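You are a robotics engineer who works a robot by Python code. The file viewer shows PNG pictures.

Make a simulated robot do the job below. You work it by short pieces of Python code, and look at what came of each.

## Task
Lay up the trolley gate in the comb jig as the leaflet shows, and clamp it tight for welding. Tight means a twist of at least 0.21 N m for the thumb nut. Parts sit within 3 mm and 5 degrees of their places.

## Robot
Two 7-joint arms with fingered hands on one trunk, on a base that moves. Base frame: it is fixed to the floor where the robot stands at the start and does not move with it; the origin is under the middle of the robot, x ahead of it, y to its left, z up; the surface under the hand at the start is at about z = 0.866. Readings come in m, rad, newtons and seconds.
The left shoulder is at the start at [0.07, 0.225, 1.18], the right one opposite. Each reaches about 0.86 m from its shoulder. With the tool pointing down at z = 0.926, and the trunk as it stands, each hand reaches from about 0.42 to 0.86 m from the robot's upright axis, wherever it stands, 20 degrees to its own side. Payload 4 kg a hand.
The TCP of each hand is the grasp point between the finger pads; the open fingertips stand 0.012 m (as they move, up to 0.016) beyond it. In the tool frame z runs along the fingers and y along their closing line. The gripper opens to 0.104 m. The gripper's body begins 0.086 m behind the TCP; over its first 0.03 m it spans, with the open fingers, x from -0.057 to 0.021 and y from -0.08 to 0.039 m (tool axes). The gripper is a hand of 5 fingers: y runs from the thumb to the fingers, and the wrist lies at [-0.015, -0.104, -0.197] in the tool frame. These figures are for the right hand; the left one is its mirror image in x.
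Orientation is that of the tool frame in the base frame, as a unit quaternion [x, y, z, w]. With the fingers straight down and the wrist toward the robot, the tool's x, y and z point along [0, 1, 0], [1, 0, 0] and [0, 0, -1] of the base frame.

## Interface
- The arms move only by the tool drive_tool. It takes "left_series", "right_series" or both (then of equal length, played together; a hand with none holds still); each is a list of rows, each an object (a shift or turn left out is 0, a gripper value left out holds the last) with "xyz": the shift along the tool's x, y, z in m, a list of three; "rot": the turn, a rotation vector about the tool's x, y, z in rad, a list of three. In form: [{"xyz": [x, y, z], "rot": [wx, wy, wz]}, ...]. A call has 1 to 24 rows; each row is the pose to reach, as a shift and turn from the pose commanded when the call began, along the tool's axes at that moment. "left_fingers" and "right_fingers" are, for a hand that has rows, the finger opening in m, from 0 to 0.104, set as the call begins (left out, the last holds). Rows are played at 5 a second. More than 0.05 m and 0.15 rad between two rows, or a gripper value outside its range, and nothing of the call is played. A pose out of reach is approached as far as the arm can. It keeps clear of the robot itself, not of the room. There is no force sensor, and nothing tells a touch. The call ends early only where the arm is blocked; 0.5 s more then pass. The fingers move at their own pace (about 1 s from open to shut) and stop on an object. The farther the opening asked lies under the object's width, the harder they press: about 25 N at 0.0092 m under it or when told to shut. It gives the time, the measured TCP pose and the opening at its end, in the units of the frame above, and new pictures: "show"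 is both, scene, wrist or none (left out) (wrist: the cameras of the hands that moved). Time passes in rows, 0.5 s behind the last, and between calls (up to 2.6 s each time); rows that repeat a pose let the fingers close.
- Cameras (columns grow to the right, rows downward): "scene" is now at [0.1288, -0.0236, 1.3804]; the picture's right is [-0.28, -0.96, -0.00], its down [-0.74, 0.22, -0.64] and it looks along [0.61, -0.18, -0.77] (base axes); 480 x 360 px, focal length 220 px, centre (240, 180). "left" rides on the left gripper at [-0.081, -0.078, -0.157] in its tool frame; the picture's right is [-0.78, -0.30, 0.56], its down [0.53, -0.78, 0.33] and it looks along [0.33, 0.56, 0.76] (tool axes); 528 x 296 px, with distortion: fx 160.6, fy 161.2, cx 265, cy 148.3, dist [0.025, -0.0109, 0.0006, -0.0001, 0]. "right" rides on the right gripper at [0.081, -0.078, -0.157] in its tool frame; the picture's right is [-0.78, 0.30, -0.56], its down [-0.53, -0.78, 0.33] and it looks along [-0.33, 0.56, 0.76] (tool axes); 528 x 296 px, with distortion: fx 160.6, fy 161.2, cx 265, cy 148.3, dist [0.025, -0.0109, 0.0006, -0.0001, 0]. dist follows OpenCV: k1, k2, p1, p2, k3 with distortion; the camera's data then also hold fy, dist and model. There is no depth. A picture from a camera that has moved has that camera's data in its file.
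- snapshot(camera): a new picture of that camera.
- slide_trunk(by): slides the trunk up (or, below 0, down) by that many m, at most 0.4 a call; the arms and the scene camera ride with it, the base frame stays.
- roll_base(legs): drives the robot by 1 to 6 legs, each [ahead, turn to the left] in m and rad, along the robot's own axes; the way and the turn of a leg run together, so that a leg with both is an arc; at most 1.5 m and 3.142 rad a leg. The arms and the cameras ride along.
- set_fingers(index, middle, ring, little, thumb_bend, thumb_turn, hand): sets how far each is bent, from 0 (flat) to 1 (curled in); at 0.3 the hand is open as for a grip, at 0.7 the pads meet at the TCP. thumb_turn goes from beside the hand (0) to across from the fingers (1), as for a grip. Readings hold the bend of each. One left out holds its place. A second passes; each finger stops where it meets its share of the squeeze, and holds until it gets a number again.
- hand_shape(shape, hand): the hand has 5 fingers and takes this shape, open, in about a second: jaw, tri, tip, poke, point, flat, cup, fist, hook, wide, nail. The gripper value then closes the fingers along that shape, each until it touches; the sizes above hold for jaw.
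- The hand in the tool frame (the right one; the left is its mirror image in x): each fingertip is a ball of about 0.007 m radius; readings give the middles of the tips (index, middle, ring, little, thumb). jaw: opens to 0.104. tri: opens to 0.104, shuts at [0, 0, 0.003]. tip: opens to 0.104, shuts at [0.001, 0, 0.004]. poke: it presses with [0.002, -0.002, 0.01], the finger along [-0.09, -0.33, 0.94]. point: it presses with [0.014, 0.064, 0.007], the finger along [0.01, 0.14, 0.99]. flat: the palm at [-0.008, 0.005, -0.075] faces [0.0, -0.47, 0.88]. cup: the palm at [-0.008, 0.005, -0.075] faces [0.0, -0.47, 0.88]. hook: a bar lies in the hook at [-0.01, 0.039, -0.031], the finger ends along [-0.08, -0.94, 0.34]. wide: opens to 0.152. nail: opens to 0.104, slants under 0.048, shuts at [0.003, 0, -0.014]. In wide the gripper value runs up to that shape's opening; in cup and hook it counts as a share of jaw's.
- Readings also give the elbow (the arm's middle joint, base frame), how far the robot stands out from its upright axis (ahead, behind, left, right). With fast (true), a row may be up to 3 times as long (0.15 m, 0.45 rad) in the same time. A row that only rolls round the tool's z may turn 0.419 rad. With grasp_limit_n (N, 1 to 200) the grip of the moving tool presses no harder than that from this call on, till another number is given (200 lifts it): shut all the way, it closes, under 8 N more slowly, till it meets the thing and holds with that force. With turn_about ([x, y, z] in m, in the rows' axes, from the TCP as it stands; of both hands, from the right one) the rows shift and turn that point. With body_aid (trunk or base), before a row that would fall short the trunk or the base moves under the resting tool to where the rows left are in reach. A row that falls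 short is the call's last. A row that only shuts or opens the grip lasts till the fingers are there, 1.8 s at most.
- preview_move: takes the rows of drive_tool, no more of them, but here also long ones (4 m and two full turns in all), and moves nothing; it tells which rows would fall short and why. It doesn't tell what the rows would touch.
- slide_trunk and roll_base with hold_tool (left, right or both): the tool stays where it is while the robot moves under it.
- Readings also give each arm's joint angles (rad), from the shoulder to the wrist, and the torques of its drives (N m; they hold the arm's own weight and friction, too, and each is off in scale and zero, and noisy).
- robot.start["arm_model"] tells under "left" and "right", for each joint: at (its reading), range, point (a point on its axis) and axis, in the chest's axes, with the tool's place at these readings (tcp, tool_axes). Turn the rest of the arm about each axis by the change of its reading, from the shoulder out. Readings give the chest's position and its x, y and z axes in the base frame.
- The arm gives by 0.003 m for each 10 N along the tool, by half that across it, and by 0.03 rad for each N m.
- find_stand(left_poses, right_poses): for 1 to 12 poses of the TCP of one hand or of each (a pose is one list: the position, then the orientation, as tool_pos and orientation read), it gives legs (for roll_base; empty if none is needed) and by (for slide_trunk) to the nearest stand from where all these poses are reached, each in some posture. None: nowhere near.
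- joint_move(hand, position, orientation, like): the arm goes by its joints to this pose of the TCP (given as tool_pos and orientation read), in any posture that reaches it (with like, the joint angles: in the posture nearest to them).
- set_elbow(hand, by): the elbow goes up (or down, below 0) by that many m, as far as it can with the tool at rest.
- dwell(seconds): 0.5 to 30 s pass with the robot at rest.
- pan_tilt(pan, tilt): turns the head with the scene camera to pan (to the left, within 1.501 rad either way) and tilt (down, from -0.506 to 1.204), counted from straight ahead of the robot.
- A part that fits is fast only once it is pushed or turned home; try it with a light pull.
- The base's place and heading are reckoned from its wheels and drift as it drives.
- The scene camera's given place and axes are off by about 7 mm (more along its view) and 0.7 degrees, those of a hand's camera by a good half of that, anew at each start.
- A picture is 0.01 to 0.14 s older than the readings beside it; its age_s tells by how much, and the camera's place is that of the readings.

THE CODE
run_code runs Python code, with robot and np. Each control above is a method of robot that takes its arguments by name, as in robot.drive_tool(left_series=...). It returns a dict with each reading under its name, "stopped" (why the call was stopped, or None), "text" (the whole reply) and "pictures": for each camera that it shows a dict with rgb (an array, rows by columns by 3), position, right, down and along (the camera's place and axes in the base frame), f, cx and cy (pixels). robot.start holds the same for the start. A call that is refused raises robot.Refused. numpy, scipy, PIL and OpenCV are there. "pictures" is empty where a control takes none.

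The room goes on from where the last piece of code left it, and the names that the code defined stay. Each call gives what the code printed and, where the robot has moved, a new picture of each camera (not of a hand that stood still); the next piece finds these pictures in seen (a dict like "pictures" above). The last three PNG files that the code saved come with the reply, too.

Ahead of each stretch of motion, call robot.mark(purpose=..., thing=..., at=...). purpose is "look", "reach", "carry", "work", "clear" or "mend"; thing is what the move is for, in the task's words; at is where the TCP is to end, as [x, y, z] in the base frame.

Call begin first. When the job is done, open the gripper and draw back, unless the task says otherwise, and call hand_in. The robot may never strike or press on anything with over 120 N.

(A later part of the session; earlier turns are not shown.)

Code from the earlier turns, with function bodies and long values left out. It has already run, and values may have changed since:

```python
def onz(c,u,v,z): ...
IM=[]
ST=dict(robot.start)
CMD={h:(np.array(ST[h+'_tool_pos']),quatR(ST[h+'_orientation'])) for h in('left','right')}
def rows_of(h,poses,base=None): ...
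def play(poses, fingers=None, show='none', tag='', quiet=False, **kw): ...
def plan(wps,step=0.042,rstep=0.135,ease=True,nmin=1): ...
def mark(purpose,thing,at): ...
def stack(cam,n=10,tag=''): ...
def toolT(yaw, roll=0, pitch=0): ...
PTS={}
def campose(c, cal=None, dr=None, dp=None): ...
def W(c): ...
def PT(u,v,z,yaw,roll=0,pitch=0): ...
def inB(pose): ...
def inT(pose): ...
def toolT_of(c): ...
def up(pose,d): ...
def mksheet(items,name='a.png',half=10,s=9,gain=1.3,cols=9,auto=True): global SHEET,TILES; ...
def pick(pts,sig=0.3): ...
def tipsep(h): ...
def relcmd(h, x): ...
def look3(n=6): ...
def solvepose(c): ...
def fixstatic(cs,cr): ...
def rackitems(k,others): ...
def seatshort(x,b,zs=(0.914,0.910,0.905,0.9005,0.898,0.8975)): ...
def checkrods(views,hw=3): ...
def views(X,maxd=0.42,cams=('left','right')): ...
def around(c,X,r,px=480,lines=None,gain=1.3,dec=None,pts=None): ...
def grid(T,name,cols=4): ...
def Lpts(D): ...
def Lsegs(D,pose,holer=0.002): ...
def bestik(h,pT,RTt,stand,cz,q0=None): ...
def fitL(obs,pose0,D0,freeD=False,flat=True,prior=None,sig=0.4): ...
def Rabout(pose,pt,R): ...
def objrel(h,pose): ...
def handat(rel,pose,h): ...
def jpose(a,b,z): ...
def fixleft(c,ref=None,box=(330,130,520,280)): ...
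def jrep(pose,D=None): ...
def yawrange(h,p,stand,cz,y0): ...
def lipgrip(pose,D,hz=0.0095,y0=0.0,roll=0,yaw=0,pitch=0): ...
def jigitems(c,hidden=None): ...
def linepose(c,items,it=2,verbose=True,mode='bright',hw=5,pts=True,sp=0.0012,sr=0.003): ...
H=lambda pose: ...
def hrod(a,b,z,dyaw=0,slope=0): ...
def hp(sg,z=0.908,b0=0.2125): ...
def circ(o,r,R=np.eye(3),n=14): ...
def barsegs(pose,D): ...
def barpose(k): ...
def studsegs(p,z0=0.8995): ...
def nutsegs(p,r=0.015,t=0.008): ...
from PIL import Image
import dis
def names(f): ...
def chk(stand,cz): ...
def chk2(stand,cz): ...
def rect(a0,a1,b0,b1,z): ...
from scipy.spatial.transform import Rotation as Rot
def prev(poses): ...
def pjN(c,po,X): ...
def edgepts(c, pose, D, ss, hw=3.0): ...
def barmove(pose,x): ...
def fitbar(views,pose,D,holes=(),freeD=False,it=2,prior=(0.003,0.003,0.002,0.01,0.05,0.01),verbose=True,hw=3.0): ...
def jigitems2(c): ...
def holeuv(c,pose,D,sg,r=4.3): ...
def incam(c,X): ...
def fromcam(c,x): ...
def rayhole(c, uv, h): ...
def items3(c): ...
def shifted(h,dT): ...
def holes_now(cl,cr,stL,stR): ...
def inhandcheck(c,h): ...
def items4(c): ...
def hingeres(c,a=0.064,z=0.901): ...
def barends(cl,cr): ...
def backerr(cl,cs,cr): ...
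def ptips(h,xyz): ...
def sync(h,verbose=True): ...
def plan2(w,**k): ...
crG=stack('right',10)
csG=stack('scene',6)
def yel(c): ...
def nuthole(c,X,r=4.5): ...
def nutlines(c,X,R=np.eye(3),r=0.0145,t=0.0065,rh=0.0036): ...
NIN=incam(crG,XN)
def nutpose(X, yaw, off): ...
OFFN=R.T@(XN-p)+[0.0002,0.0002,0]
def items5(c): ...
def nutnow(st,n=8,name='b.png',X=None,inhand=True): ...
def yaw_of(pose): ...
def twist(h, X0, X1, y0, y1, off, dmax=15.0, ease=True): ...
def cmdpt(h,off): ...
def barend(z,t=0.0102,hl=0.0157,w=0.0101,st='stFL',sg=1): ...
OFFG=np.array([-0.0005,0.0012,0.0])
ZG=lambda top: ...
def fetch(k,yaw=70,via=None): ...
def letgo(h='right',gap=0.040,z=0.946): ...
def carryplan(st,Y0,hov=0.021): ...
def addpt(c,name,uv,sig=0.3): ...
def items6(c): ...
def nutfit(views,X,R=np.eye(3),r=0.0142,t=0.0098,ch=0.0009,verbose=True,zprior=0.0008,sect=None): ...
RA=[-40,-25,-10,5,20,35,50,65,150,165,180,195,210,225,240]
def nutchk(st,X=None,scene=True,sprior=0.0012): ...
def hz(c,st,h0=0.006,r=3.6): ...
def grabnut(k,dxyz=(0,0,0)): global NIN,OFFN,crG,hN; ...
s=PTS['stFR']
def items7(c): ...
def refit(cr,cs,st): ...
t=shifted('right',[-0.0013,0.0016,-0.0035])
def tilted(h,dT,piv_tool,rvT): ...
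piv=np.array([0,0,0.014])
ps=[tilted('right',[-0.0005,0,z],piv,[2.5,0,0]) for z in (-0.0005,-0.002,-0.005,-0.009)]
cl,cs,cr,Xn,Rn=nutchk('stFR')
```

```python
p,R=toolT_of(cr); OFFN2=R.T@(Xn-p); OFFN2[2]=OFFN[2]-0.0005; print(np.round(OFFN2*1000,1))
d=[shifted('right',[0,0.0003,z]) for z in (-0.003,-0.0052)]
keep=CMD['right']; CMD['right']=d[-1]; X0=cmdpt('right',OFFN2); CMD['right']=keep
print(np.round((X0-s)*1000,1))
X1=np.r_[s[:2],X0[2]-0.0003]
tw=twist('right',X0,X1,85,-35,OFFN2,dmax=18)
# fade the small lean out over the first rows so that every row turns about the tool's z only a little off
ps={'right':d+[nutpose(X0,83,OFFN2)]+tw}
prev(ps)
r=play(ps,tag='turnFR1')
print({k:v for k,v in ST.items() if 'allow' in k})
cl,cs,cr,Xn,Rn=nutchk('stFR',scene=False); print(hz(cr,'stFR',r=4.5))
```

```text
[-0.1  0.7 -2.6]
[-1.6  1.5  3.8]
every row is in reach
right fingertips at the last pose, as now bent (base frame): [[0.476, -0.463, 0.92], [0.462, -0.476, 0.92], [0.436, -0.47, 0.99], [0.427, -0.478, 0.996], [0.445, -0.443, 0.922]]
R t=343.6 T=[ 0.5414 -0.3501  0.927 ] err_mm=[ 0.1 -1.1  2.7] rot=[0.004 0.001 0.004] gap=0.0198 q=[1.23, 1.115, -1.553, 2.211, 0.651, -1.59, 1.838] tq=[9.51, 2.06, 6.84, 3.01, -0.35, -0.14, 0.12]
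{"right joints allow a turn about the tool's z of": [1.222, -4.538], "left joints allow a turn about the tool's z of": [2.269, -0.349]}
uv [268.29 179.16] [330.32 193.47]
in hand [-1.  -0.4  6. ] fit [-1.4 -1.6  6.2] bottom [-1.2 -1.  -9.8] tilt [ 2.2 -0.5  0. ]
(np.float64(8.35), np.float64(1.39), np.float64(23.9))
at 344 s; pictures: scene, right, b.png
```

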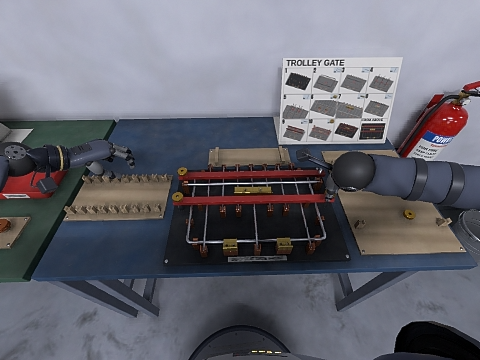

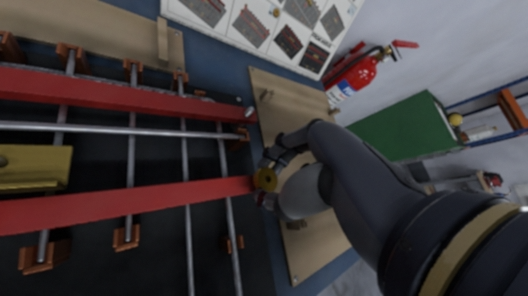

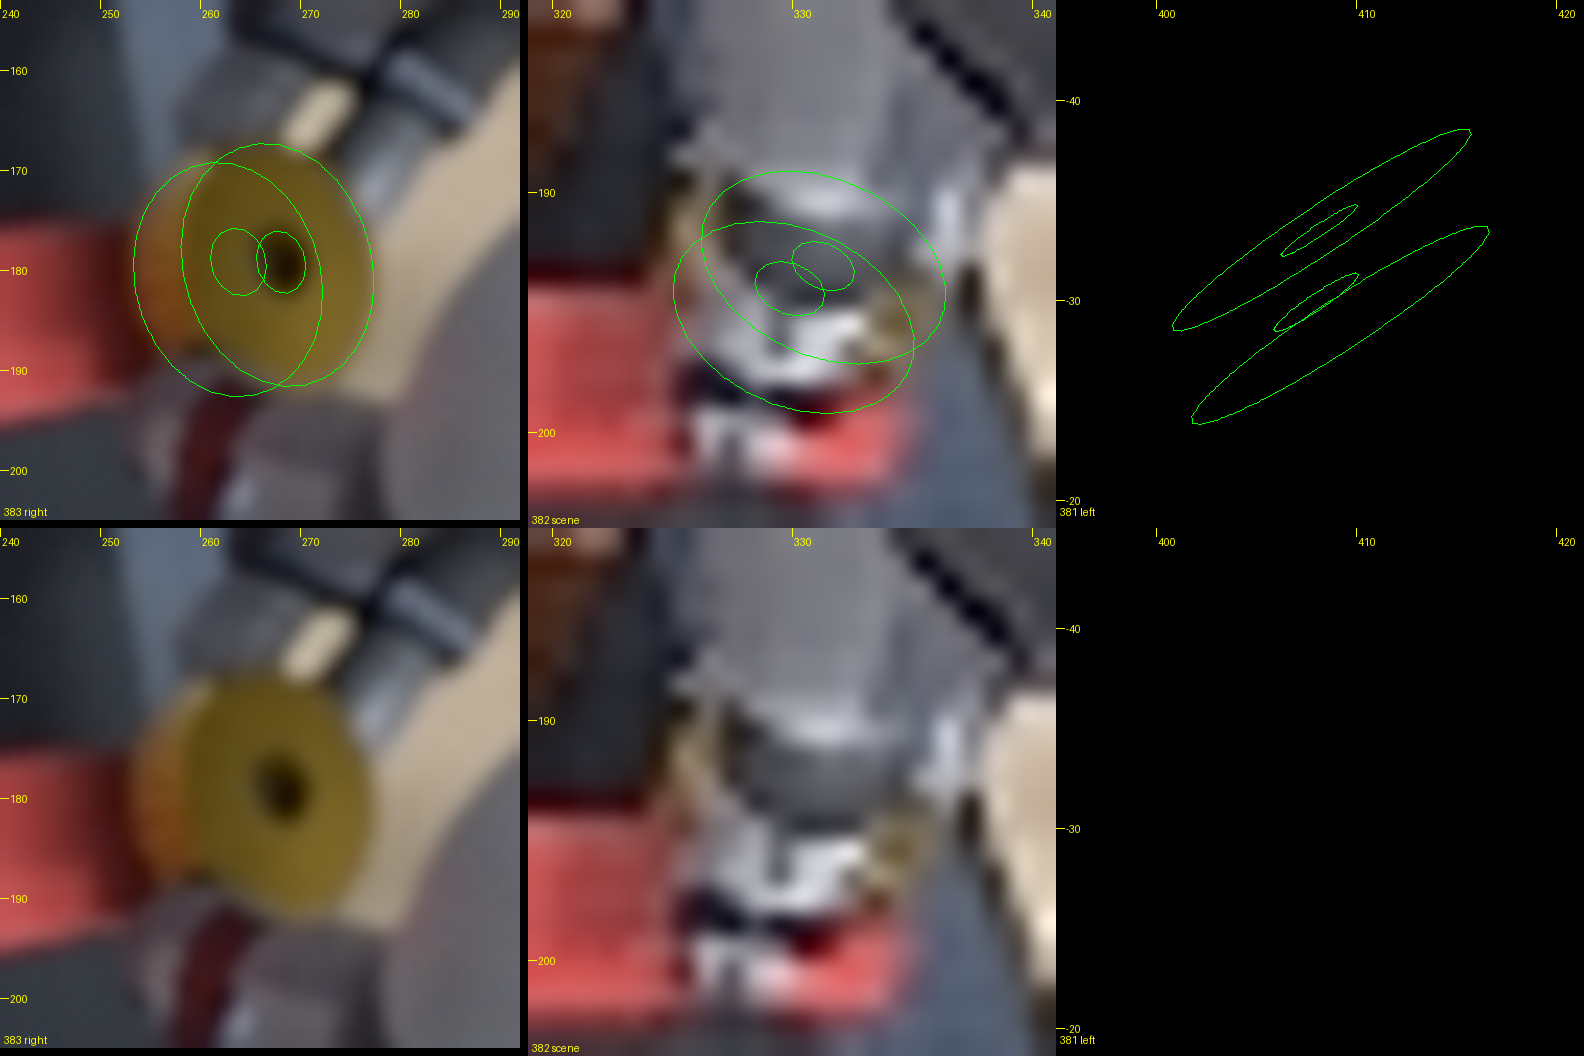

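```python
r=letgo()
g,ps=fetch('n3',35)
for b in ps: print(np.round(inT(b)[0],4),round(yaw_of(b),1))
rr=robot.preview_move(right_series=rows_of('right',ps)); print(len(ps),rr['text'][:200])
if 'every row is in reach' in rr['text']:
    mark('reach','thumb nut',g[0])
    r=play({'right':ps},{'right':0.042},tag='toN3')
    cr0=stack('right',6)
    p,R=toolT_of(cr0); n=PTS['n3']
    uv=nuthole(cr0,n)[0]; X=onz(W(cr0),*uv,0.8727); o3=R.T@(X-p); print('nut in tool',np.round(o3*1000,1))
    grid([around(cr0,n+[0,0,-0.003],0.04,px=700,lines=nutlines(cr0,n,r=0.014,t=0.01),gain=1.8)],'a.png',1)
```

```text
R t=345.5 T=[ 0.5427 -0.3496  0.9473] err_mm=[ 1.4 -0.6  1.3] rot=[0.003 0.002 0.004] gap=0.0379 q=[1.26, 1.126, -1.52, 2.231, 0.698, -1.625, 1.812] tq=[10.58, 2.92, 7.18, 2.42, -0.69, -0.23, 0.04]
[ 0.5378 -0.3693  0.9542] -29.1
[ 0.5316 -0.4061  0.9574] -18.3
[ 0.5253 -0.443   0.9566] -7.5
[ 0.519  -0.4798  0.9558] 3.3
[ 0.5128 -0.5166  0.955 ] 14.1
[ 0.5073 -0.5487  0.9305] 24.7
[ 0.5019 -0.5803  0.9043] 35.0
[ 0.4994 -0.5881  0.8875] 35.0
[ 0.4994 -0.5881  0.8755] 35.0
[ 0.4994 -0.5881  0.8695] 35.0
10 every row is in reach
right fingertips at the last pose, as now bent (base frame): [[0.386, -0.663, 0.866], [0.394, -0.679, 0.866], [0.369, -0.707, 0.926], [0.372, -0.717, 0.932], [0.34, -0.692, 0.867
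Traceback (most recent call last):
  File "code238", line 8, in <module>
    r=play({'right':ps},{'right':0.042},tag='toN3')
  File "code6", line 67, in play
    r=robot.drive_tool(**a)
Refused: row 2 steps farther than a row can; nothing moved
at 345 s; pictures: scene, right
```

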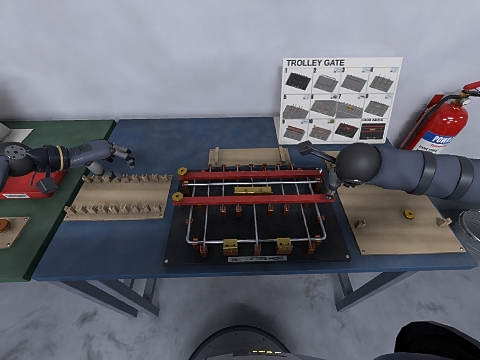

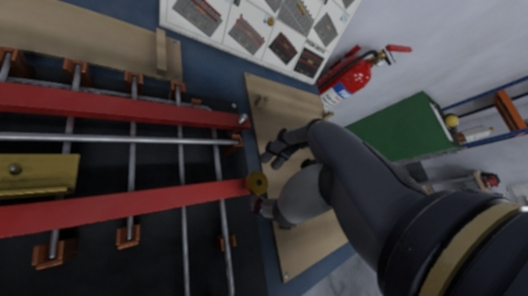

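```python
def fetch(k,yaw=70):
    n=PTS[k]; p,_=inT(CMD['right']); y0=yaw_of(CMD['right'])
    g=nutpose([n[0],n[1],0.8695],yaw,OFFG)
    d=n[:2]-p[:2]; L=np.linalg.norm(d); d/=L
    w=[PT(*(p[:2]+0.03*d),0.958,y0+(yaw-y0)*0.03/L),PT(*(n[:2]-0.07*d),0.955,y0+(yaw-y0)*(1-0.07/L)),PT(*(n[:2]-0.008*d),0.905,yaw),up(g,0.018)]
    ps=list(plan({'right':w},step=0.044,rstep=0.14)['right'])+[up(g,0.006),g]
    return g,ps
g,ps=fetch('n3',25)
rr=robot.preview_move(right_series=rows_of('right',ps)); print(len(ps),rr['text'][:30])
if 'every row is in reach' in rr['text']:
    mark('reach','thumb nut',g[0])
    r=play({'right':ps},{'right':0.042},tag='toN3')
    cr0=stack('right',6)
    p,R=toolT_of(cr0); n=PTS['n3']
    uv=nuthole(cr0,n)[0]; X=onz(W(cr0),*uv,0.8727); o3=R.T@(X-p); print('nut in tool',np.round(o3*1000,1))
    grid([around(cr0,n+[0,0,-0.003],0.04,px=700,lines=nutlines(cr0,n,r=0.014,t=0.01),gain=1.8)],'a.png',1)
```

```text
11 every row is in reach
right fi
R t=348.2 T=[ 0.4968 -0.5895  0.8714] err_mm=[-2.5 -1.7  1.9] rot=[ 0.     0.    -0.006] gap=0.04 q=[1.178, 1.695, -1.737, 1.658, 2.121, -0.466, -0.822] tq=[4.26, 5.79, 7.34, 1.63, 0.22, 0.46, 0.12]
nut in tool [-0.7  3.5 -1.8]
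at 348 s; pictures: scene, right, a.png
```

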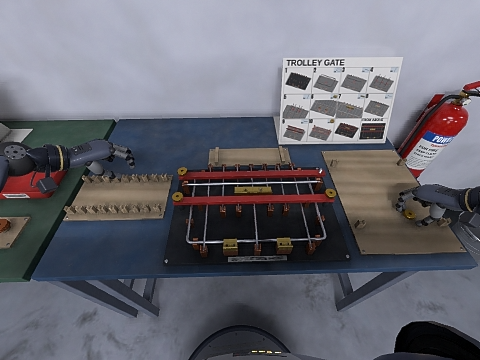

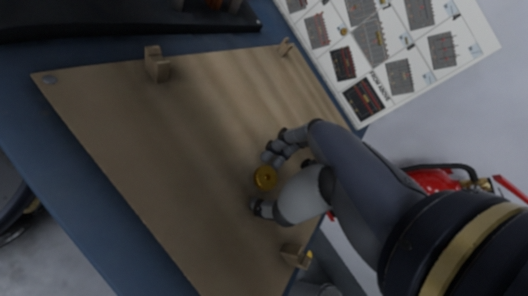

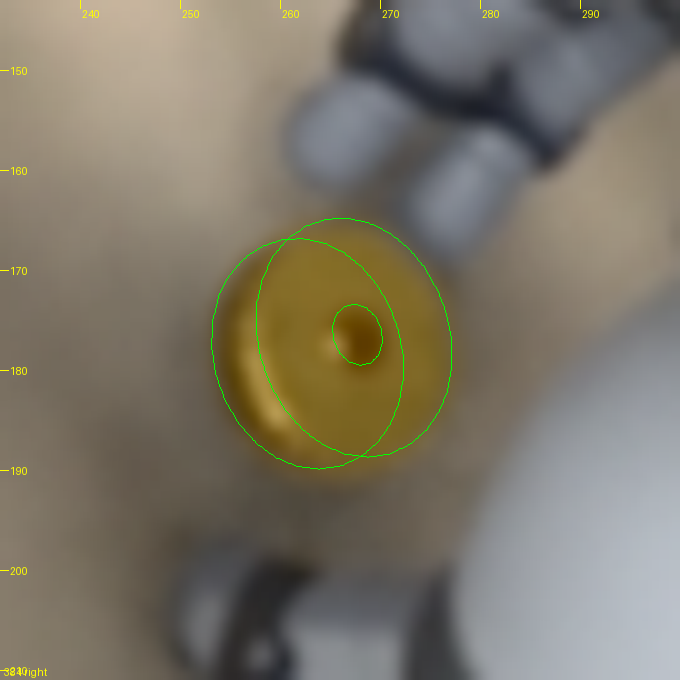

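```python
grabnut('n3',(0.0003,0.0018,0))
Xs,Rs=nutfit([(crG,None,RA)],fromcam(crG,NIN),zprior=0.0002); p,R=toolT_of(crG); print('silhouette',np.round(R.T@(Xs-p)*1000,1))
def carryplan(st,Y0,hov=0.021):
    s=PTS[st]; p,_=inT(CMD['right']); y0=yaw_of(CMD['right'])
    d=s[:2]-p[:2]; L=np.linalg.norm(d); d/=L
    fy=lambda x:y0+(Y0-y0)*x/L
    w=[PT(*(p[:2]+0.015*d),0.92,y0+5),PT(*(p[:2]+0.07*d),0.958,fy(0.09)),PT(*(s[:2]-0.05*d),0.959,fy(L-0.03)),nutpose([*(s[:2]-0.008*d),0.952],Y0,OFFN),nutpose([s[0],s[1],s[2]+hov],Y0,OFFN)]
    first=[up(CMD['right'],0.008)]
    keep=CMD['right']; CMD['right']=first[-1]
    ps=first+list(plan({'right':w},step=0.043,rstep=0.14)['right']); CMD['right']=keep
    return ps+[ps[-1]]
s=PTS['stBR']; ps=carryplan('stBR',85)
rr=robot.preview_move(right_series=rows_of('right',ps)); print(len(ps),rr['text'][:30])
```

```text
R t=349.4 T=[ 0.4991 -0.5868  0.8713] err_mm=[-1.8  0.   1.8] rot=[ 0.     0.    -0.006] gap=0.0222 q=[1.176, 1.689, -1.731, 1.658, 2.11, -0.466, -0.81] tq=[4.35, 5.96, 6.95, 1.38, 0.41, 0.49, 0.06]
0.03665 [[9.9, 18.9, 4.9], [-8.8, 19.2, 4.0], [0.8, -17.6, 3.2]]
nut in tool [-1.2  2.4 -1. ] (array([268.038 , 178.1988]), np.float64(24.215477479246474))
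tilt [-0.4  0.2  0. ]
[[(-40, 0.1), (-25, 0.1), (-10, -0.1), (5, -0.2), (20, 0.0), (35, 0.2), (50, 0.0), (65, -0.2), (150, 0.1), (165, -0.0), (180, 0.0), (195, -0.1), (210, 0.0), (225, 0.1), (240, -0.1)]] bias [-0.]
tilt deg about u,v [1.  0.2]
silhouette [-1.4  2.4 -1. ]
12 every row is in reach
right fi
at 349 s; pictures: scene, right, a.png
```

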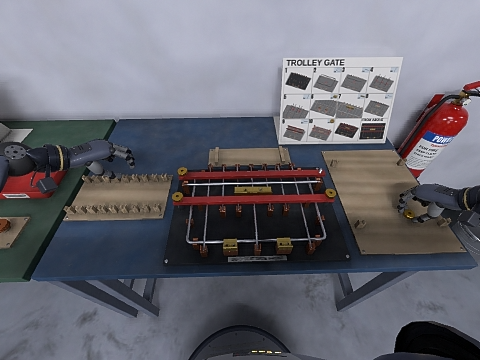

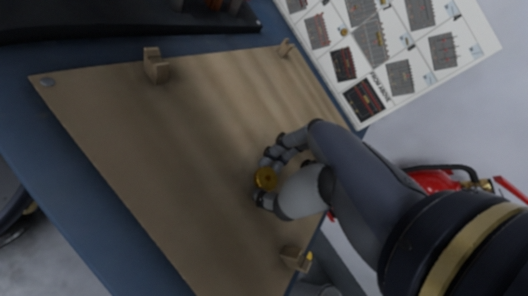

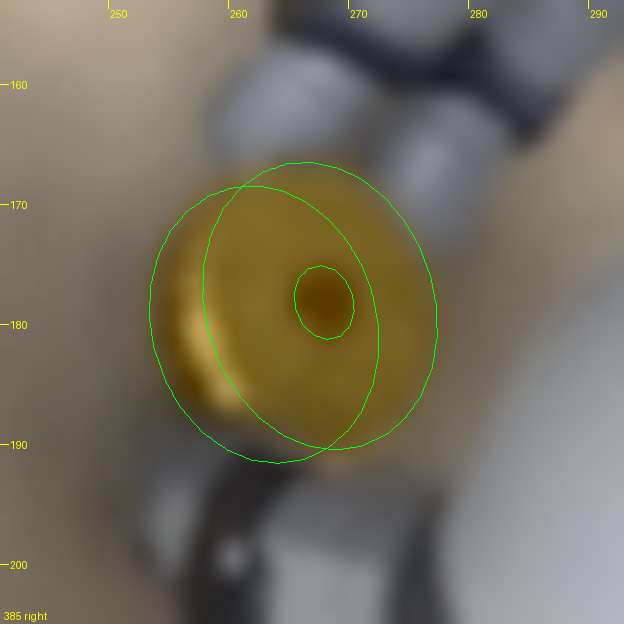

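```python
mark('carry','thumb nut',ps[-1][0])
r=play({'right':ps},tag='hoverBR')
print({k:v for k,v in ST.items() if 'allow' in k})
cl,cs,cr=look3(8)
PTS['nFR']=PTS['stFR']+[0,0,0.0059]; PTS['nBL']=PTS['stBL']+[0,0,0.006]
mksheet([(cr,'sFR sBR nFR pinL pinR t3 t4 trFL brFR trBL'),(cs,'sFL sFR rkFR nFL nFR trFL')],name='a.png')
Xn,Rn=refit(cr,cs,'stBR')
```

```text
R t=352.3 T=[ 0.6363 -0.3522  0.9433] err_mm=[ 0.5 -0.2 -0. ] rot=[-0.     0.004  0.003] gap=0.0 q=[1.365, 0.997, -1.527, 1.309, 2.117, -1.168, -1.272] tq=[14.32, 2.82, 8.12, 1.71, 0.75, 0.05, 0.02]
{"right joints allow a turn about the tool's z of": [3.84, -1.92], "left joints allow a turn about the tool's z of": [2.269, -0.349]}
in hand [ 0.2 -0.1 21. ] on ray [-0.4  3.3 21. ] scene ray [-6.4  4.8 21. ]
fit [-0.4  3.3 20.9] bottom [-0.4  3.3  4.9] [0. 0. 0.]
at 352 s; pictures: scene, right, a.png, b.png
```

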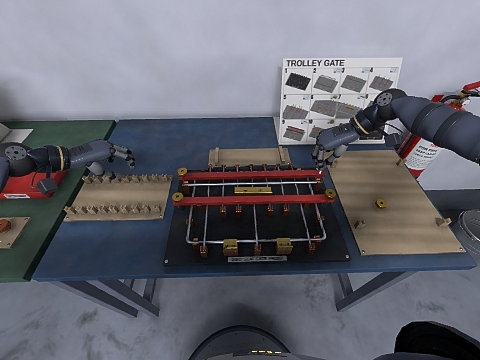

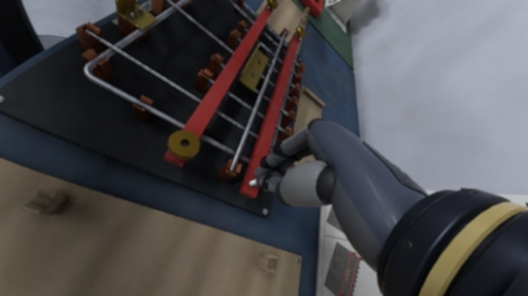

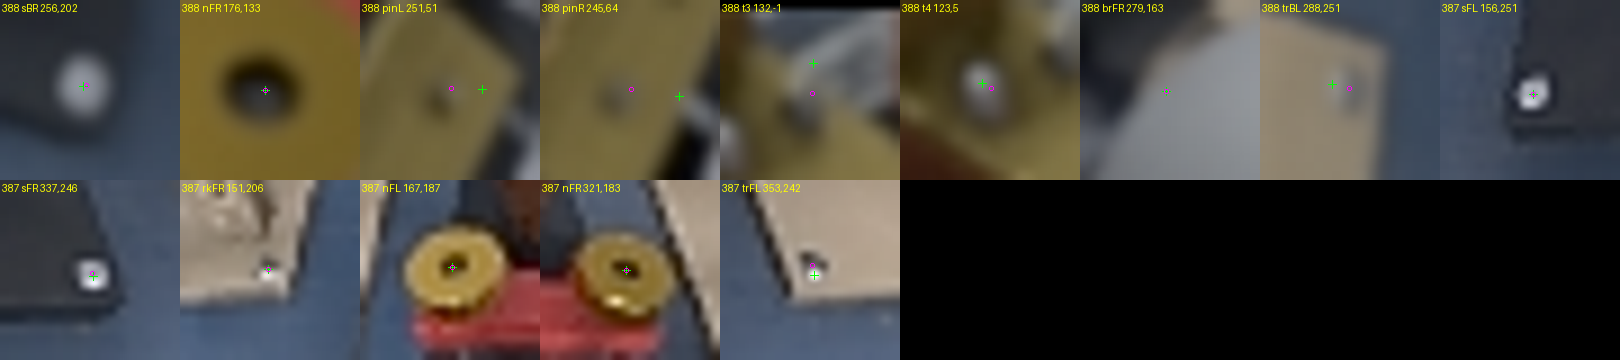

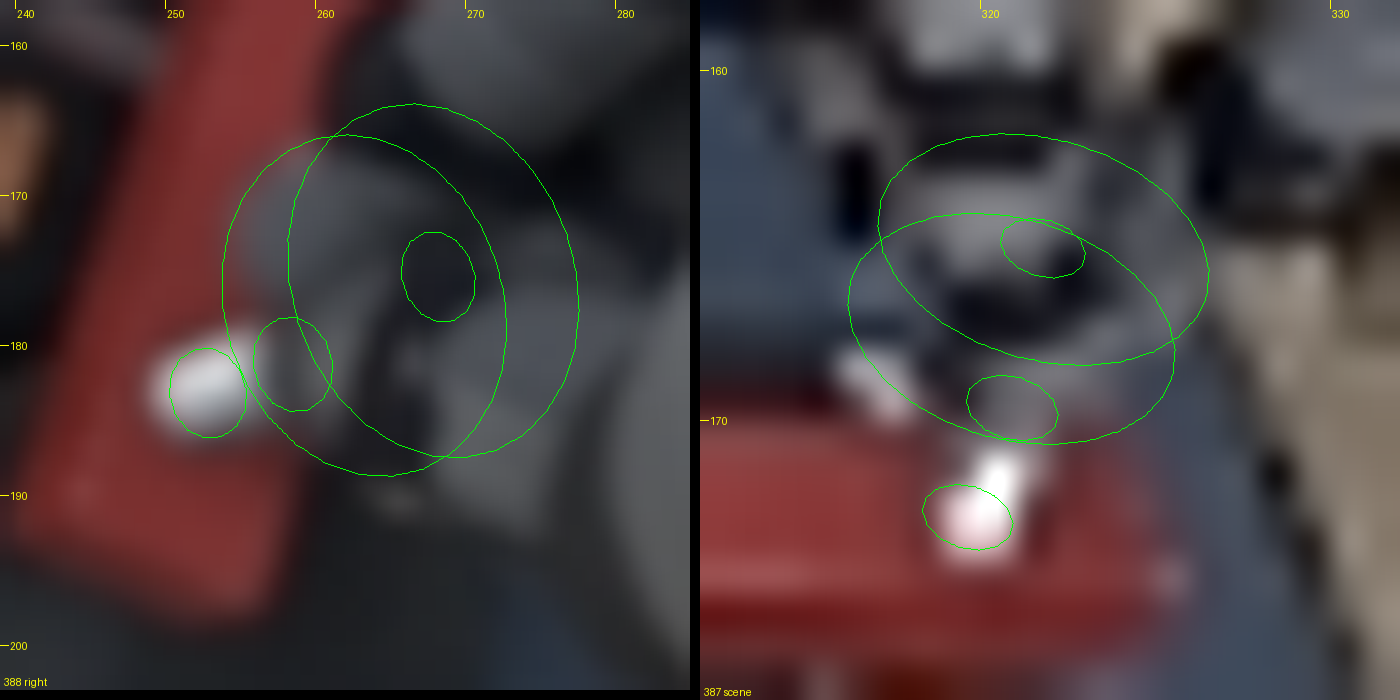

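```python
cs=stack('scene',30); cr=stack('right',12)
X=onz(W(cs),381.5,203.5,0.868); print(X)
a=around(cs,X,0.04,px=800,gain=1.3)
csOld=csG
b=around(csG,PTS['n3']-[0,0,0.004],0.04,px=800,gain=1.3)
grid([a,b],'a.png',2)
print(pjN(cr,campose(cr),X))
Image.fromarray(cr['rgb'].astype(np.uint8)).resize((1584,888),Image.LANCZOS).save('b.png')
print(np.round(np.array(ST['right_fingertips'])*1000,1).tolist())
```

```text
[ 0.5422 -0.5252  0.868 ]
[[ 63.6868 354.0486]]
[[7.9, 4.5, 3.9], [-9.1, 3.4, 2.8], [-25.2, -6.5, -61.0], [-34.5, -7.9, -66.6], [-0.3, -0.7, 1.6]]
at 352 s; pictures: a.png, b.png
```

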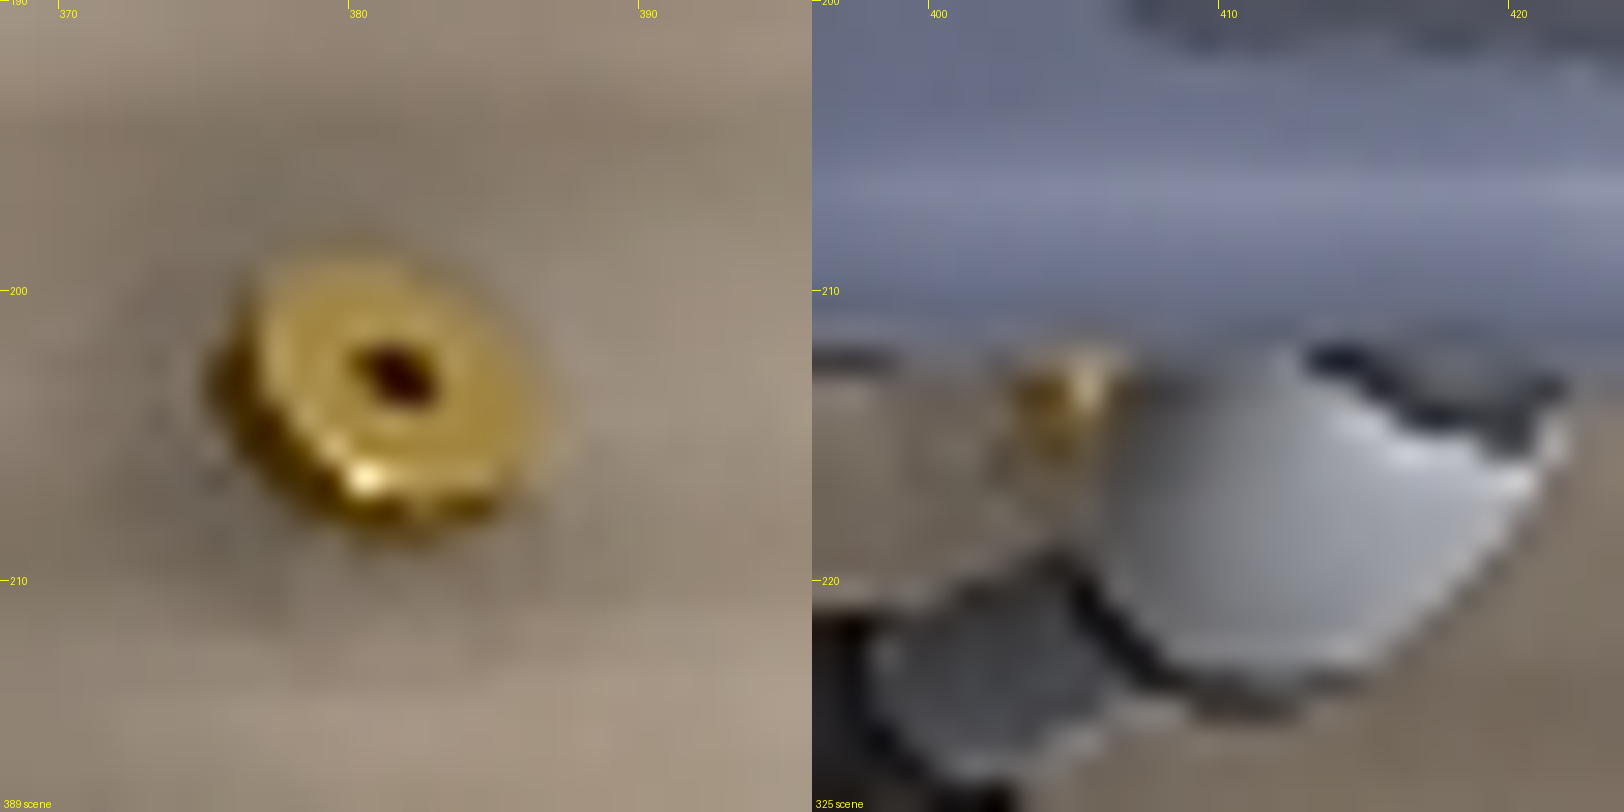

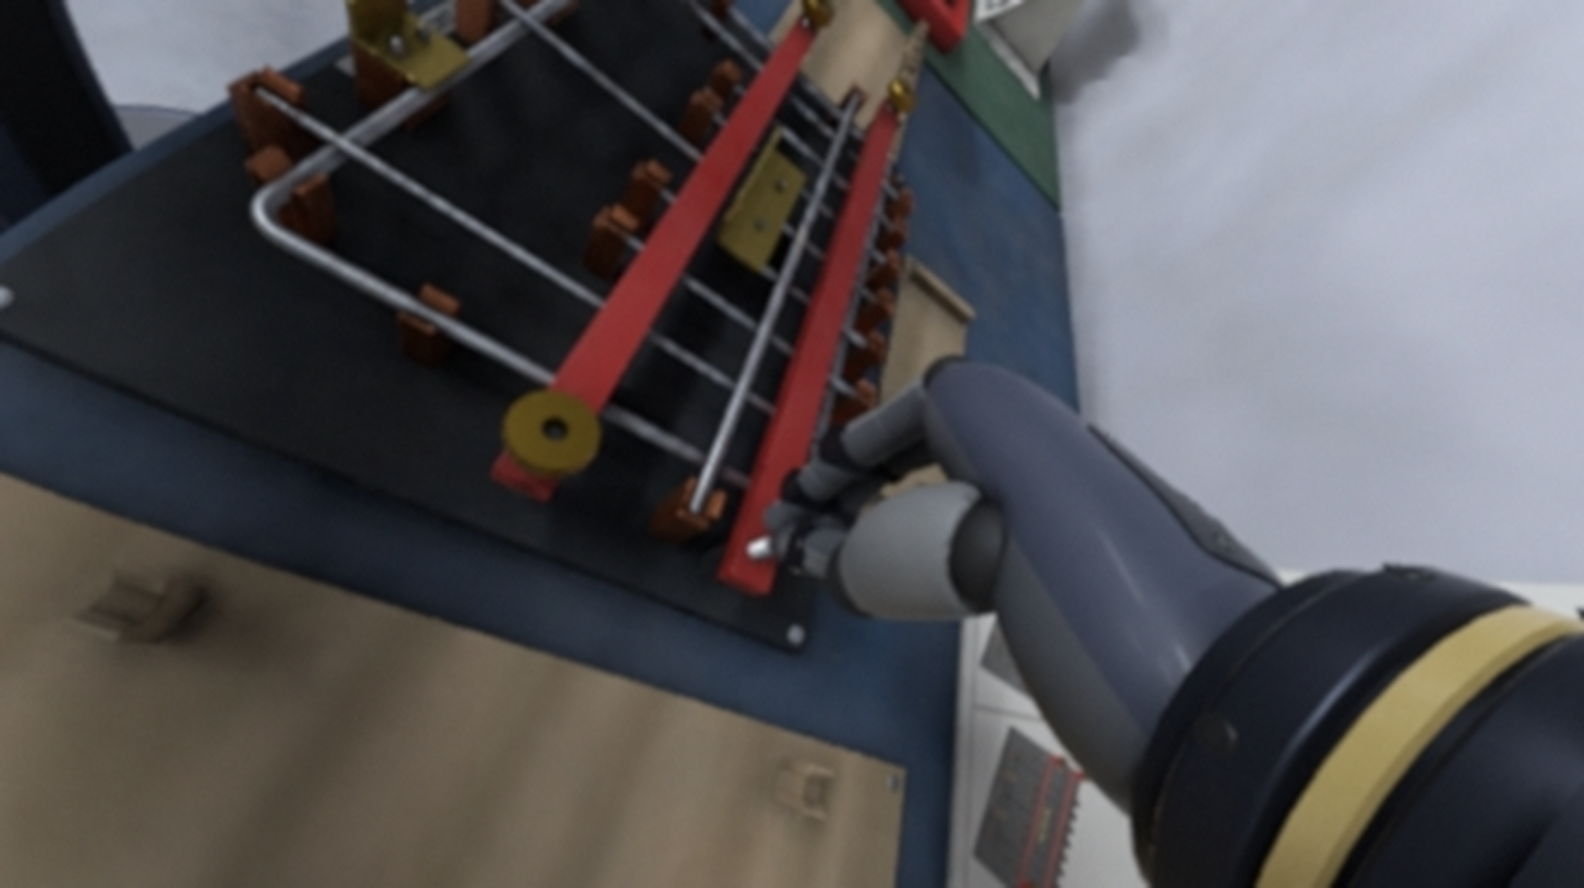

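```python
mksheet([(cs,'sFL sFR rkFR nFL nFR trFL trFR')],name='a.png')
X=onz(W(cs),381.6,203.0,0.8727)
hs_=nuthole(cs,X,r=2.4)[0]; X=onz(W(cs),*hs_,0.8727); print(hs_,X)
Xd,Rd=nutfit([(cs,hs_,list(range(0,360,15)))],X,zprior=0.0002); print(Xd)
# the same fit on an earlier picture of a level nut for comparison
c=[c for c in IM.values() if c['id']==316][0] if isinstance(IM,dict) else [c for c in IM if c['id']==316][0]
h_=nuthole(c,PTS['n1'],r=2.4)[0]; nutfit([(c,h_,list(range(0,360,15)))],onz(W(c),*h_,0.8727),zprior=0.0002)
grid([around(cs,X,0.03,px=600,gain=1.3,lines=nutlines(cs,X,r=0.014,t=0.01)),around(c,PTS['n1'],0.03,px=600,gain=1.3,lines=nutlines(c,PTS['n1'],r=0.014,t=0.01))],'b.png',2)
```

```text
[381.7138 202.9869] [ 0.541  -0.523   0.8727]
[[(0, 0.1), (15, 0.2), (30, 0.2), (45, -0.3), (60, -0.2), (75, -0.1), (90, -0.2), (105, -0.2), (120, -0.1), (135, 0.1), (150, 0.2), (165, 0.0), (180, -0.1), (195, -0.1), (210, 0.1), (225, 0.2), (240, 0.3), (255, 0.2), (270, 0.0), (285, -0.3), (300, -0.4), (315, 0.0), (330, 0.1), (345, 0.1)], [0.03, 0.16]] bias [0.06]
tilt deg about u,v [-0.7 -6.7]
[ 0.5404 -0.5228  0.8727]
[[(0, 0.1), (15, 0.2), (30, 0.1), (45, -0.4), (60, -0.3), (75, -0.2), (90, -0.2), (105, -0.0), (120, -0.1), (135, 0.1), (150, 0.1), (165, 0.1), (180, -0.1), (195, -0.2), (210, -0.1), (225, 0.5), (240, 0.3), (255, 0.2), (270, 0.1), (285, -0.4), (300, -0.3), (315, -0.3), (330, 0.2), (345, 0.3)], [0.03, 0.18]] bias [0.02]
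tilt deg about u,v [-0.2 -5.9]
at 352 s; pictures: a.png, b.png
```

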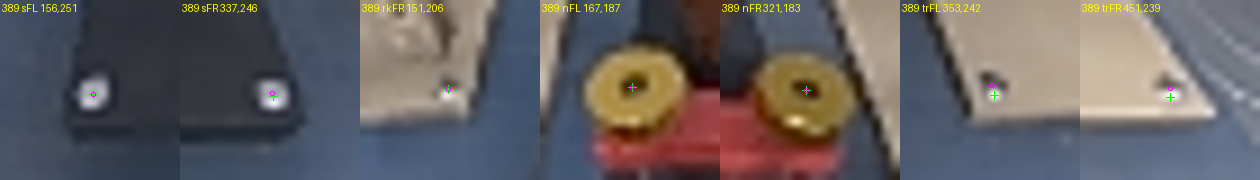

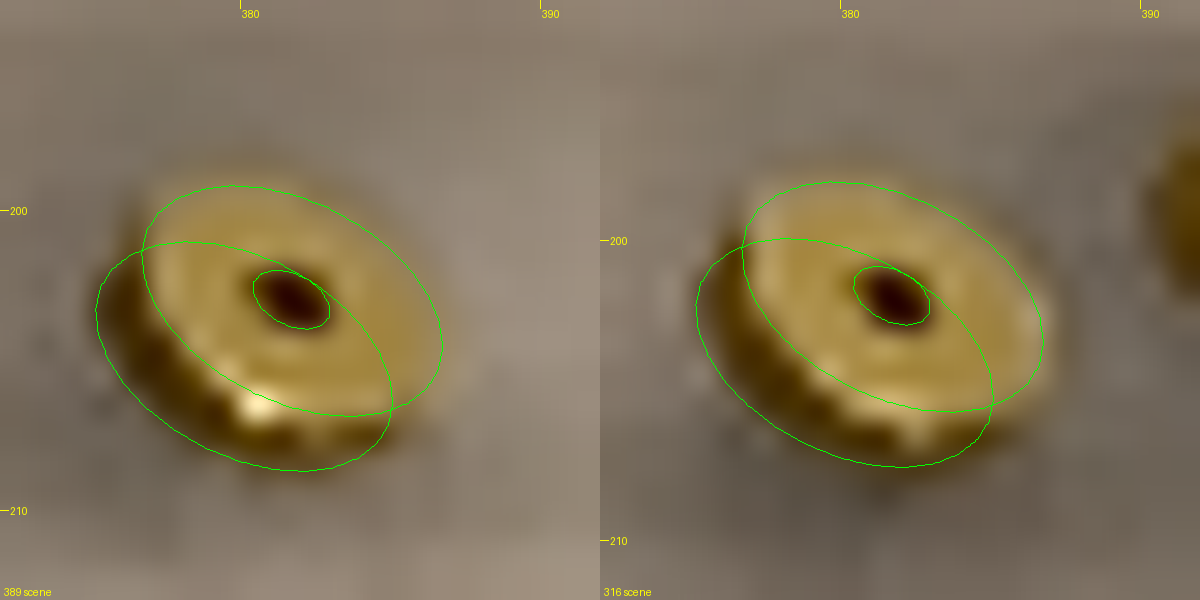

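```python
PTS['n5']=np.array([0.5410,-0.5230,0.8727])
g,ps=fetch('n5',70)
rr=robot.preview_move(right_series=rows_of('right',ps)); print(len(ps),rr['text'][:30])
mark('mend','thumb nut',g[0])
r=play({'right':ps},{'right':0.042},tag='toN5')
cr0=stack('right',8)
p,R=toolT_of(cr0); n=PTS['n5']
uv=nuthole(cr0,n)[0]; X=onz(W(cr0),*uv,0.8727); o3=R.T@(X-p); print('nut in tool',np.round(o3*1000,1))
Xs,Rs=nutfit([(cr0,uv,list(range(0,360,20)))],X,zprior=0.0002); print(np.round(R.T@(Xs-p)*1000,1),np.round(np.array(ST['right_fingertips'])[[0,1,4]]*1000,1).tolist())
grid([around(cr0,n+[0,0,-0.003],0.04,px=700,lines=nutlines(cr0,X,r=0.014,t=0.01),gain=1.8)],'a.png',1)
```

```text
Traceback (most recent call last):
  File "code244", line 4, in <module>
    rr=robot.preview_move(right_series=rows_of('right',ps)); print(len(ps),rr['text'][:30])
Refused: the rows must be a list of 1 to 24 entries
at 352 s; pictures: none, as the robot has not moved
```

```python
print(len(ps), inT(CMD['right']), yaw_of(CMD['right']))
for b in ps[:30]: print(np.round(inT(b)[0],4),round(yaw_of(b),1))
```

```text
30 (array([ 0.6358, -0.352 ,  0.9433]), array([[-0.9962,  0.0872,  0.    ],
       [ 0.0872,  0.9962,  0.    ],
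       [ 0.    ,  0.    , -1.    ]])) 85.00000000000001
[ 0.6355 -0.3527  0.9437] 85.2
[ 0.6348 -0.3538  0.9443] 86.1
[ 0.6342 -0.355   0.945 ] 87.5
[ 0.6335 -0.3562  0.9457] 89.5
[ 0.6329 -0.3573  0.9463] 92.1
[ 0.6322 -0.3585  0.947 ] 95.4
[ 0.6316 -0.3597  0.9476] 99.5
[ 0.6309 -0.3608  0.9483] 104.4
[ 0.6303 -0.362   0.9489] 110.1
[ 0.6297 -0.3632  0.9496] 116.6
[ 0.629  -0.3643  0.9502] 123.5
[ 0.6284 -0.3655  0.9509] 130.7
[ 0.6277 -0.3667  0.9515] 137.9
[ 0.6271 -0.3678  0.9522] 144.6
[ 0.6264 -0.369   0.9528] 150.6
[ 0.6258 -0.3702  0.9535] 155.9
[ 0.6251 -0.3713  0.9541] 160.4
[ 0.6245 -0.3725  0.9548] 164.1
[ 0.6238 -0.3737  0.9555] 167.1
[ 0.6232 -0.3749  0.9561] 169.4
[ 0.6225 -0.376   0.9568] 171.0
[ 0.6219 -0.3772  0.9574] 172.1
[ 0.6192 -0.382   0.9579] 172.3
[ 0.5985 -0.4193  0.9565] 169.1
[ 0.5778 -0.4566  0.9552] 165.8
[ 0.5611 -0.4868  0.932 ] 162.9
[ 0.545  -0.5158  0.9052] 160.0
[ 0.5423 -0.5229  0.8876] 160.0
[ 0.5423 -0.5229  0.8756] 160.0
[ 0.5423 -0.5229  0.8696] 160.0
at 352 s; pictures: none, as the robot has not moved
```

```python
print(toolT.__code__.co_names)
Rd=np.array([[0.,1,0],[1,0,0],[0,0,-1]])
print(toolT(0),toolT(85)-inT(CMD['right'])[1])
import types
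used={}
def allnames(co):
    o=set()
    for ins in dis.get_instructions(co):
        if ins.opname in('LOAD_GLOBAL','LOAD_NAME'): o.add(ins.argval)
    for k in co.co_consts:
        if hasattr(k,'co_code'): o|=allnames(k)
    return o
todo=['play','plan','rows_of','up','PT','toolT','inB','inT','mark','upd','status','stack','look3','around','over','grid','mksheet','pick','solvepose','linepose','campose','pj','W','tri','onz','toolT_of','samepose','circ','J','toJ','jrod','tipsep','nutpose','twist','nutfit','nuthole','hz','checkrods','shiftcheck']
seen_=set()
while todo:
    f=todo.pop()
    if f in seen_: continue
    seen_.add(f); o=globals().get(f)
    if isinstance(o,types.FunctionType):
        for k in allnames(o.__code__):
            v=globals().get(k)
            if isinstance(v,types.FunctionType): todo.append(k)
            elif k in globals() and not isinstance(v,types.ModuleType) and not callable(v): used.setdefault(k,[]).append(f)
print({k:(type(globals()[k]).__name__,v[:3]) for k,v in used.items()})
```

```text
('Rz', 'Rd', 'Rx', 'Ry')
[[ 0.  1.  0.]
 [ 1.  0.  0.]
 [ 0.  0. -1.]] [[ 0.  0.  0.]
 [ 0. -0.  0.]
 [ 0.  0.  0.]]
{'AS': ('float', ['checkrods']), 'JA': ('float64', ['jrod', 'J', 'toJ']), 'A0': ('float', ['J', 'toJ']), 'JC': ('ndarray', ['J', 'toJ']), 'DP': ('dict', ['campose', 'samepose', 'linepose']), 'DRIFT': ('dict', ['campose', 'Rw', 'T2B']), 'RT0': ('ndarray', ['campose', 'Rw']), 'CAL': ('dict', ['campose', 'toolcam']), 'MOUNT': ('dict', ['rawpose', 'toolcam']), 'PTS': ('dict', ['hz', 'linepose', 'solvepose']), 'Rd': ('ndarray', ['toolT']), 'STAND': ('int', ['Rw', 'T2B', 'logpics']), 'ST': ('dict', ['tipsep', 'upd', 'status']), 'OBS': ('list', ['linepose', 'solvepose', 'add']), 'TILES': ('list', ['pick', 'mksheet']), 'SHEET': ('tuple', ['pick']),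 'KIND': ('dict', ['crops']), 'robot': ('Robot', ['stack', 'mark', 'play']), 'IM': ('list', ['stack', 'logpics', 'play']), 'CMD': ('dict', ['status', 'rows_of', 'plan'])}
at 352 s; pictures: none, as the robot has not moved
```

```python
g,ps=fetch('n5',70)
for b in ps: print(np.round(inT(b)[0],4),round(yaw_of(b),1))
rr=robot.preview_move(right_series=rows_of('right',ps)); print(len(ps),rr['text'][:30])
assert len(ps)<14 and 'every row is in reach' in rr['text'] and abs(yaw_of(ps[-1])-70)<0.1
mark('mend','thumb nut',g[0])
r=play({'right':ps},{'right':0.042},tag='toN5')
cr0=stack('right',8)
p,R=toolT_of(cr0); n=PTS['n5']
uv=nuthole(cr0,n)[0]; X=onz(W(cr0),*uv,0.8727); o3=R.T@(X-p); print('nut in tool',np.round(o3*1000,1))
Xs,Rs=nutfit([(cr0,uv,list(range(0,360,20)))],X,zprior=0.0002); print(np.round(R.T@(Xs-p)*1000,1),np.round(np.array(ST['right_fingertips'])[[0,1,4]]*1000,1).tolist())
grid([around(cr0,n+[0,0,-0.003],0.04,px=700,lines=nutlines(cr0,X,r=0.014,t=0.01),gain=1.8)],'a.png',1)
```

```text
[ 0.6267 -0.3685  0.9525] 83.6
[ 0.6089 -0.4006  0.9572] 80.7
[ 0.5904 -0.4339  0.956 ] 77.8
[ 0.5726 -0.466   0.9511] 75.0
[ 0.5582 -0.4919  0.9272] 72.4
[ 0.5442 -0.5171  0.9026] 70.0
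[ 0.5401 -0.524   0.8875] 70.0
[ 0.5401 -0.524   0.8755] 70.0
[ 0.5401 -0.524   0.8695] 70.0
9 every row is in reach
right fi
R t=354.4 T=[ 0.539  -0.5246  0.8695] err_mm=[-1.2 -0.7  0. ] rot=[0.    0.004 0.001] gap=0.0405 q=[1.159, 1.393, -1.585, 1.365, 2.306, -1.005, -1.532] tq=[7.29, 5.9, 6.55, 2.34, 0.43, -0.1, 0.14]
nut in tool [ 0.4  1.3 -2.8]
[[(0, 0.3), (20, 0.2), (40, 0.2), (60, -0.1), (80, -0.5), (100, -0.2), (120, 0.0), (140, 0.1), (160, 0.1), (180, -0.0), (200, -0.0), (220, 0.2), (240, 0.3), (260, 0.0), (280, -0.2), (300, -0.4), (320, -0.5), (340, 0.1)], [0.05, 0.01]] bias [-0.01]
tilt deg about u,v [0.8 1.1]
[ 0.3  1.3 -2.8] [[9.0, 27.2, 3.9], [-9.7, 27.9, 4.5], [0.2, -29.2, 2.9]]
at 354 s; pictures: scene, right, a.png
```

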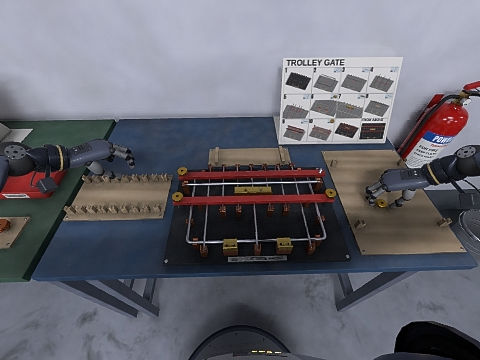

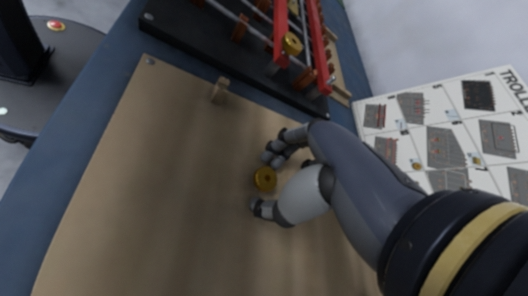

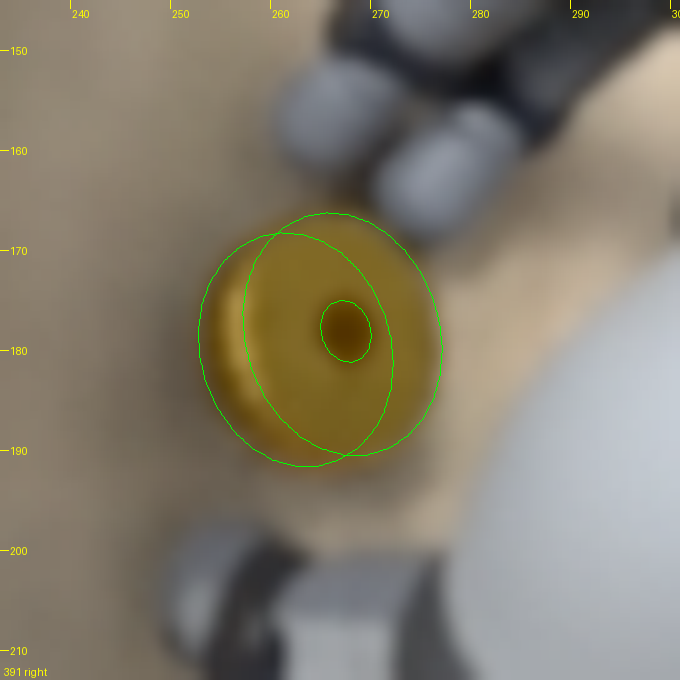

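```python
t=(CMD['right'][0]+CMD['right'][1]@np.array([0.0003,0.0003,0]),CMD['right'][1])
r=play({'right':[t]*5},{'right':0.0},tag='closeN5',grasp_limit_n=12)
print(tipsep('right'),np.round(np.array(ST['right_fingertips'])[[0,1,4]]*1000,1).tolist())
crG=stack('right',8); n=PTS['n5']
hN=nuthole(crG,n); XN=onz(W(crG),*hN[0],0.8727); p,R=toolT_of(crG); OFFN=R.T@(XN-p); NIN=incam(crG,XN); print('nut in tool',np.round(OFFN*1000,1),hN)
mark('carry','thumb nut',PT(*PTS['stBR'][:2],0.943,0)[0])
r=play({'right':[up(t,0.007),up(t,0.02)]},tag='liftN5')
print(tipsep('right'),np.round(np.array(ST['right_fingertips'])[[0,1,4]]*1000,1).tolist())
cr=stack('right',8); X=fromcam(cr,NIN); h2=nuthole(cr,X); print(h2)
Xs,Rs=nutfit([(cr,h2[0],RA)],onz(W(cr),*h2[0],X[2]),zprior=0.0003)
grid([around(crG,XN+[0,0,-0.003],0.03,px=700,lines=nutlines(crG,XN,r=0.014,t=0.01),gain=1.8),around(cr,X+[0,0,-0.003],0.03,px=700,lines=nutlines(cr,X,r=0.014,t=0.01),gain=1.8)],'a.png',2)
```

```text
R t=355.9 T=[ 0.5389 -0.5229  0.871 ] err_mm=[-1.1  0.7  1.5] rot=[-0.002  0.004  0.001] gap=0.0211 q=[1.159, 1.396, -1.585, 1.374, 2.3, -1.002, -1.527] tq=[8.41, 6.07, 7.36, 1.76, 0.79, -0.08, 0.04]
0.0368 [[9.3, 16.9, 3.7], [-9.0, 18.7, 4.7], [-0.3, -19.0, 3.2]]
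nut in tool [-1.7  2.  -1.8] (array([268.6978, 178.6254]), np.float64(21.66879734202323))
R t=356.8 T=[ 0.5386 -0.5241  0.8901] err_mm=[-1.3 -0.5  0.6] rot=[-0.002  0.004  0.005] gap=0.0218 q=[1.185, 1.421, -1.56, 1.4, 2.276, -1.038, -1.489] tq=[8.7, 5.83, 7.96, 1.14, 0.81, -0.12, 0.09]
0.0368 [[9.3, 16.9, 3.7], [-9.0, 18.7, 4.7], [-0.3, -19.0, 3.2]]
(array([268.7624, 179.008 ]), np.float64(25.282647582250107))
[[(-40, 0.1), (-25, -0.1), (-10, -0.0), (5, 0.0), (20, -0.0), (35, 0.0), (50, -0.0), (65, -0.2), (150, 0.4), (165, 0.1), (180, 0.1), (195, -0.1), (210, -0.1), (225, 0.0), (240, -0.1)], [0.07, -0.01]] bias [-0.07]
tilt deg about u,v [-1.4  2.1]
at 357 s; pictures: scene, right, a.png
```

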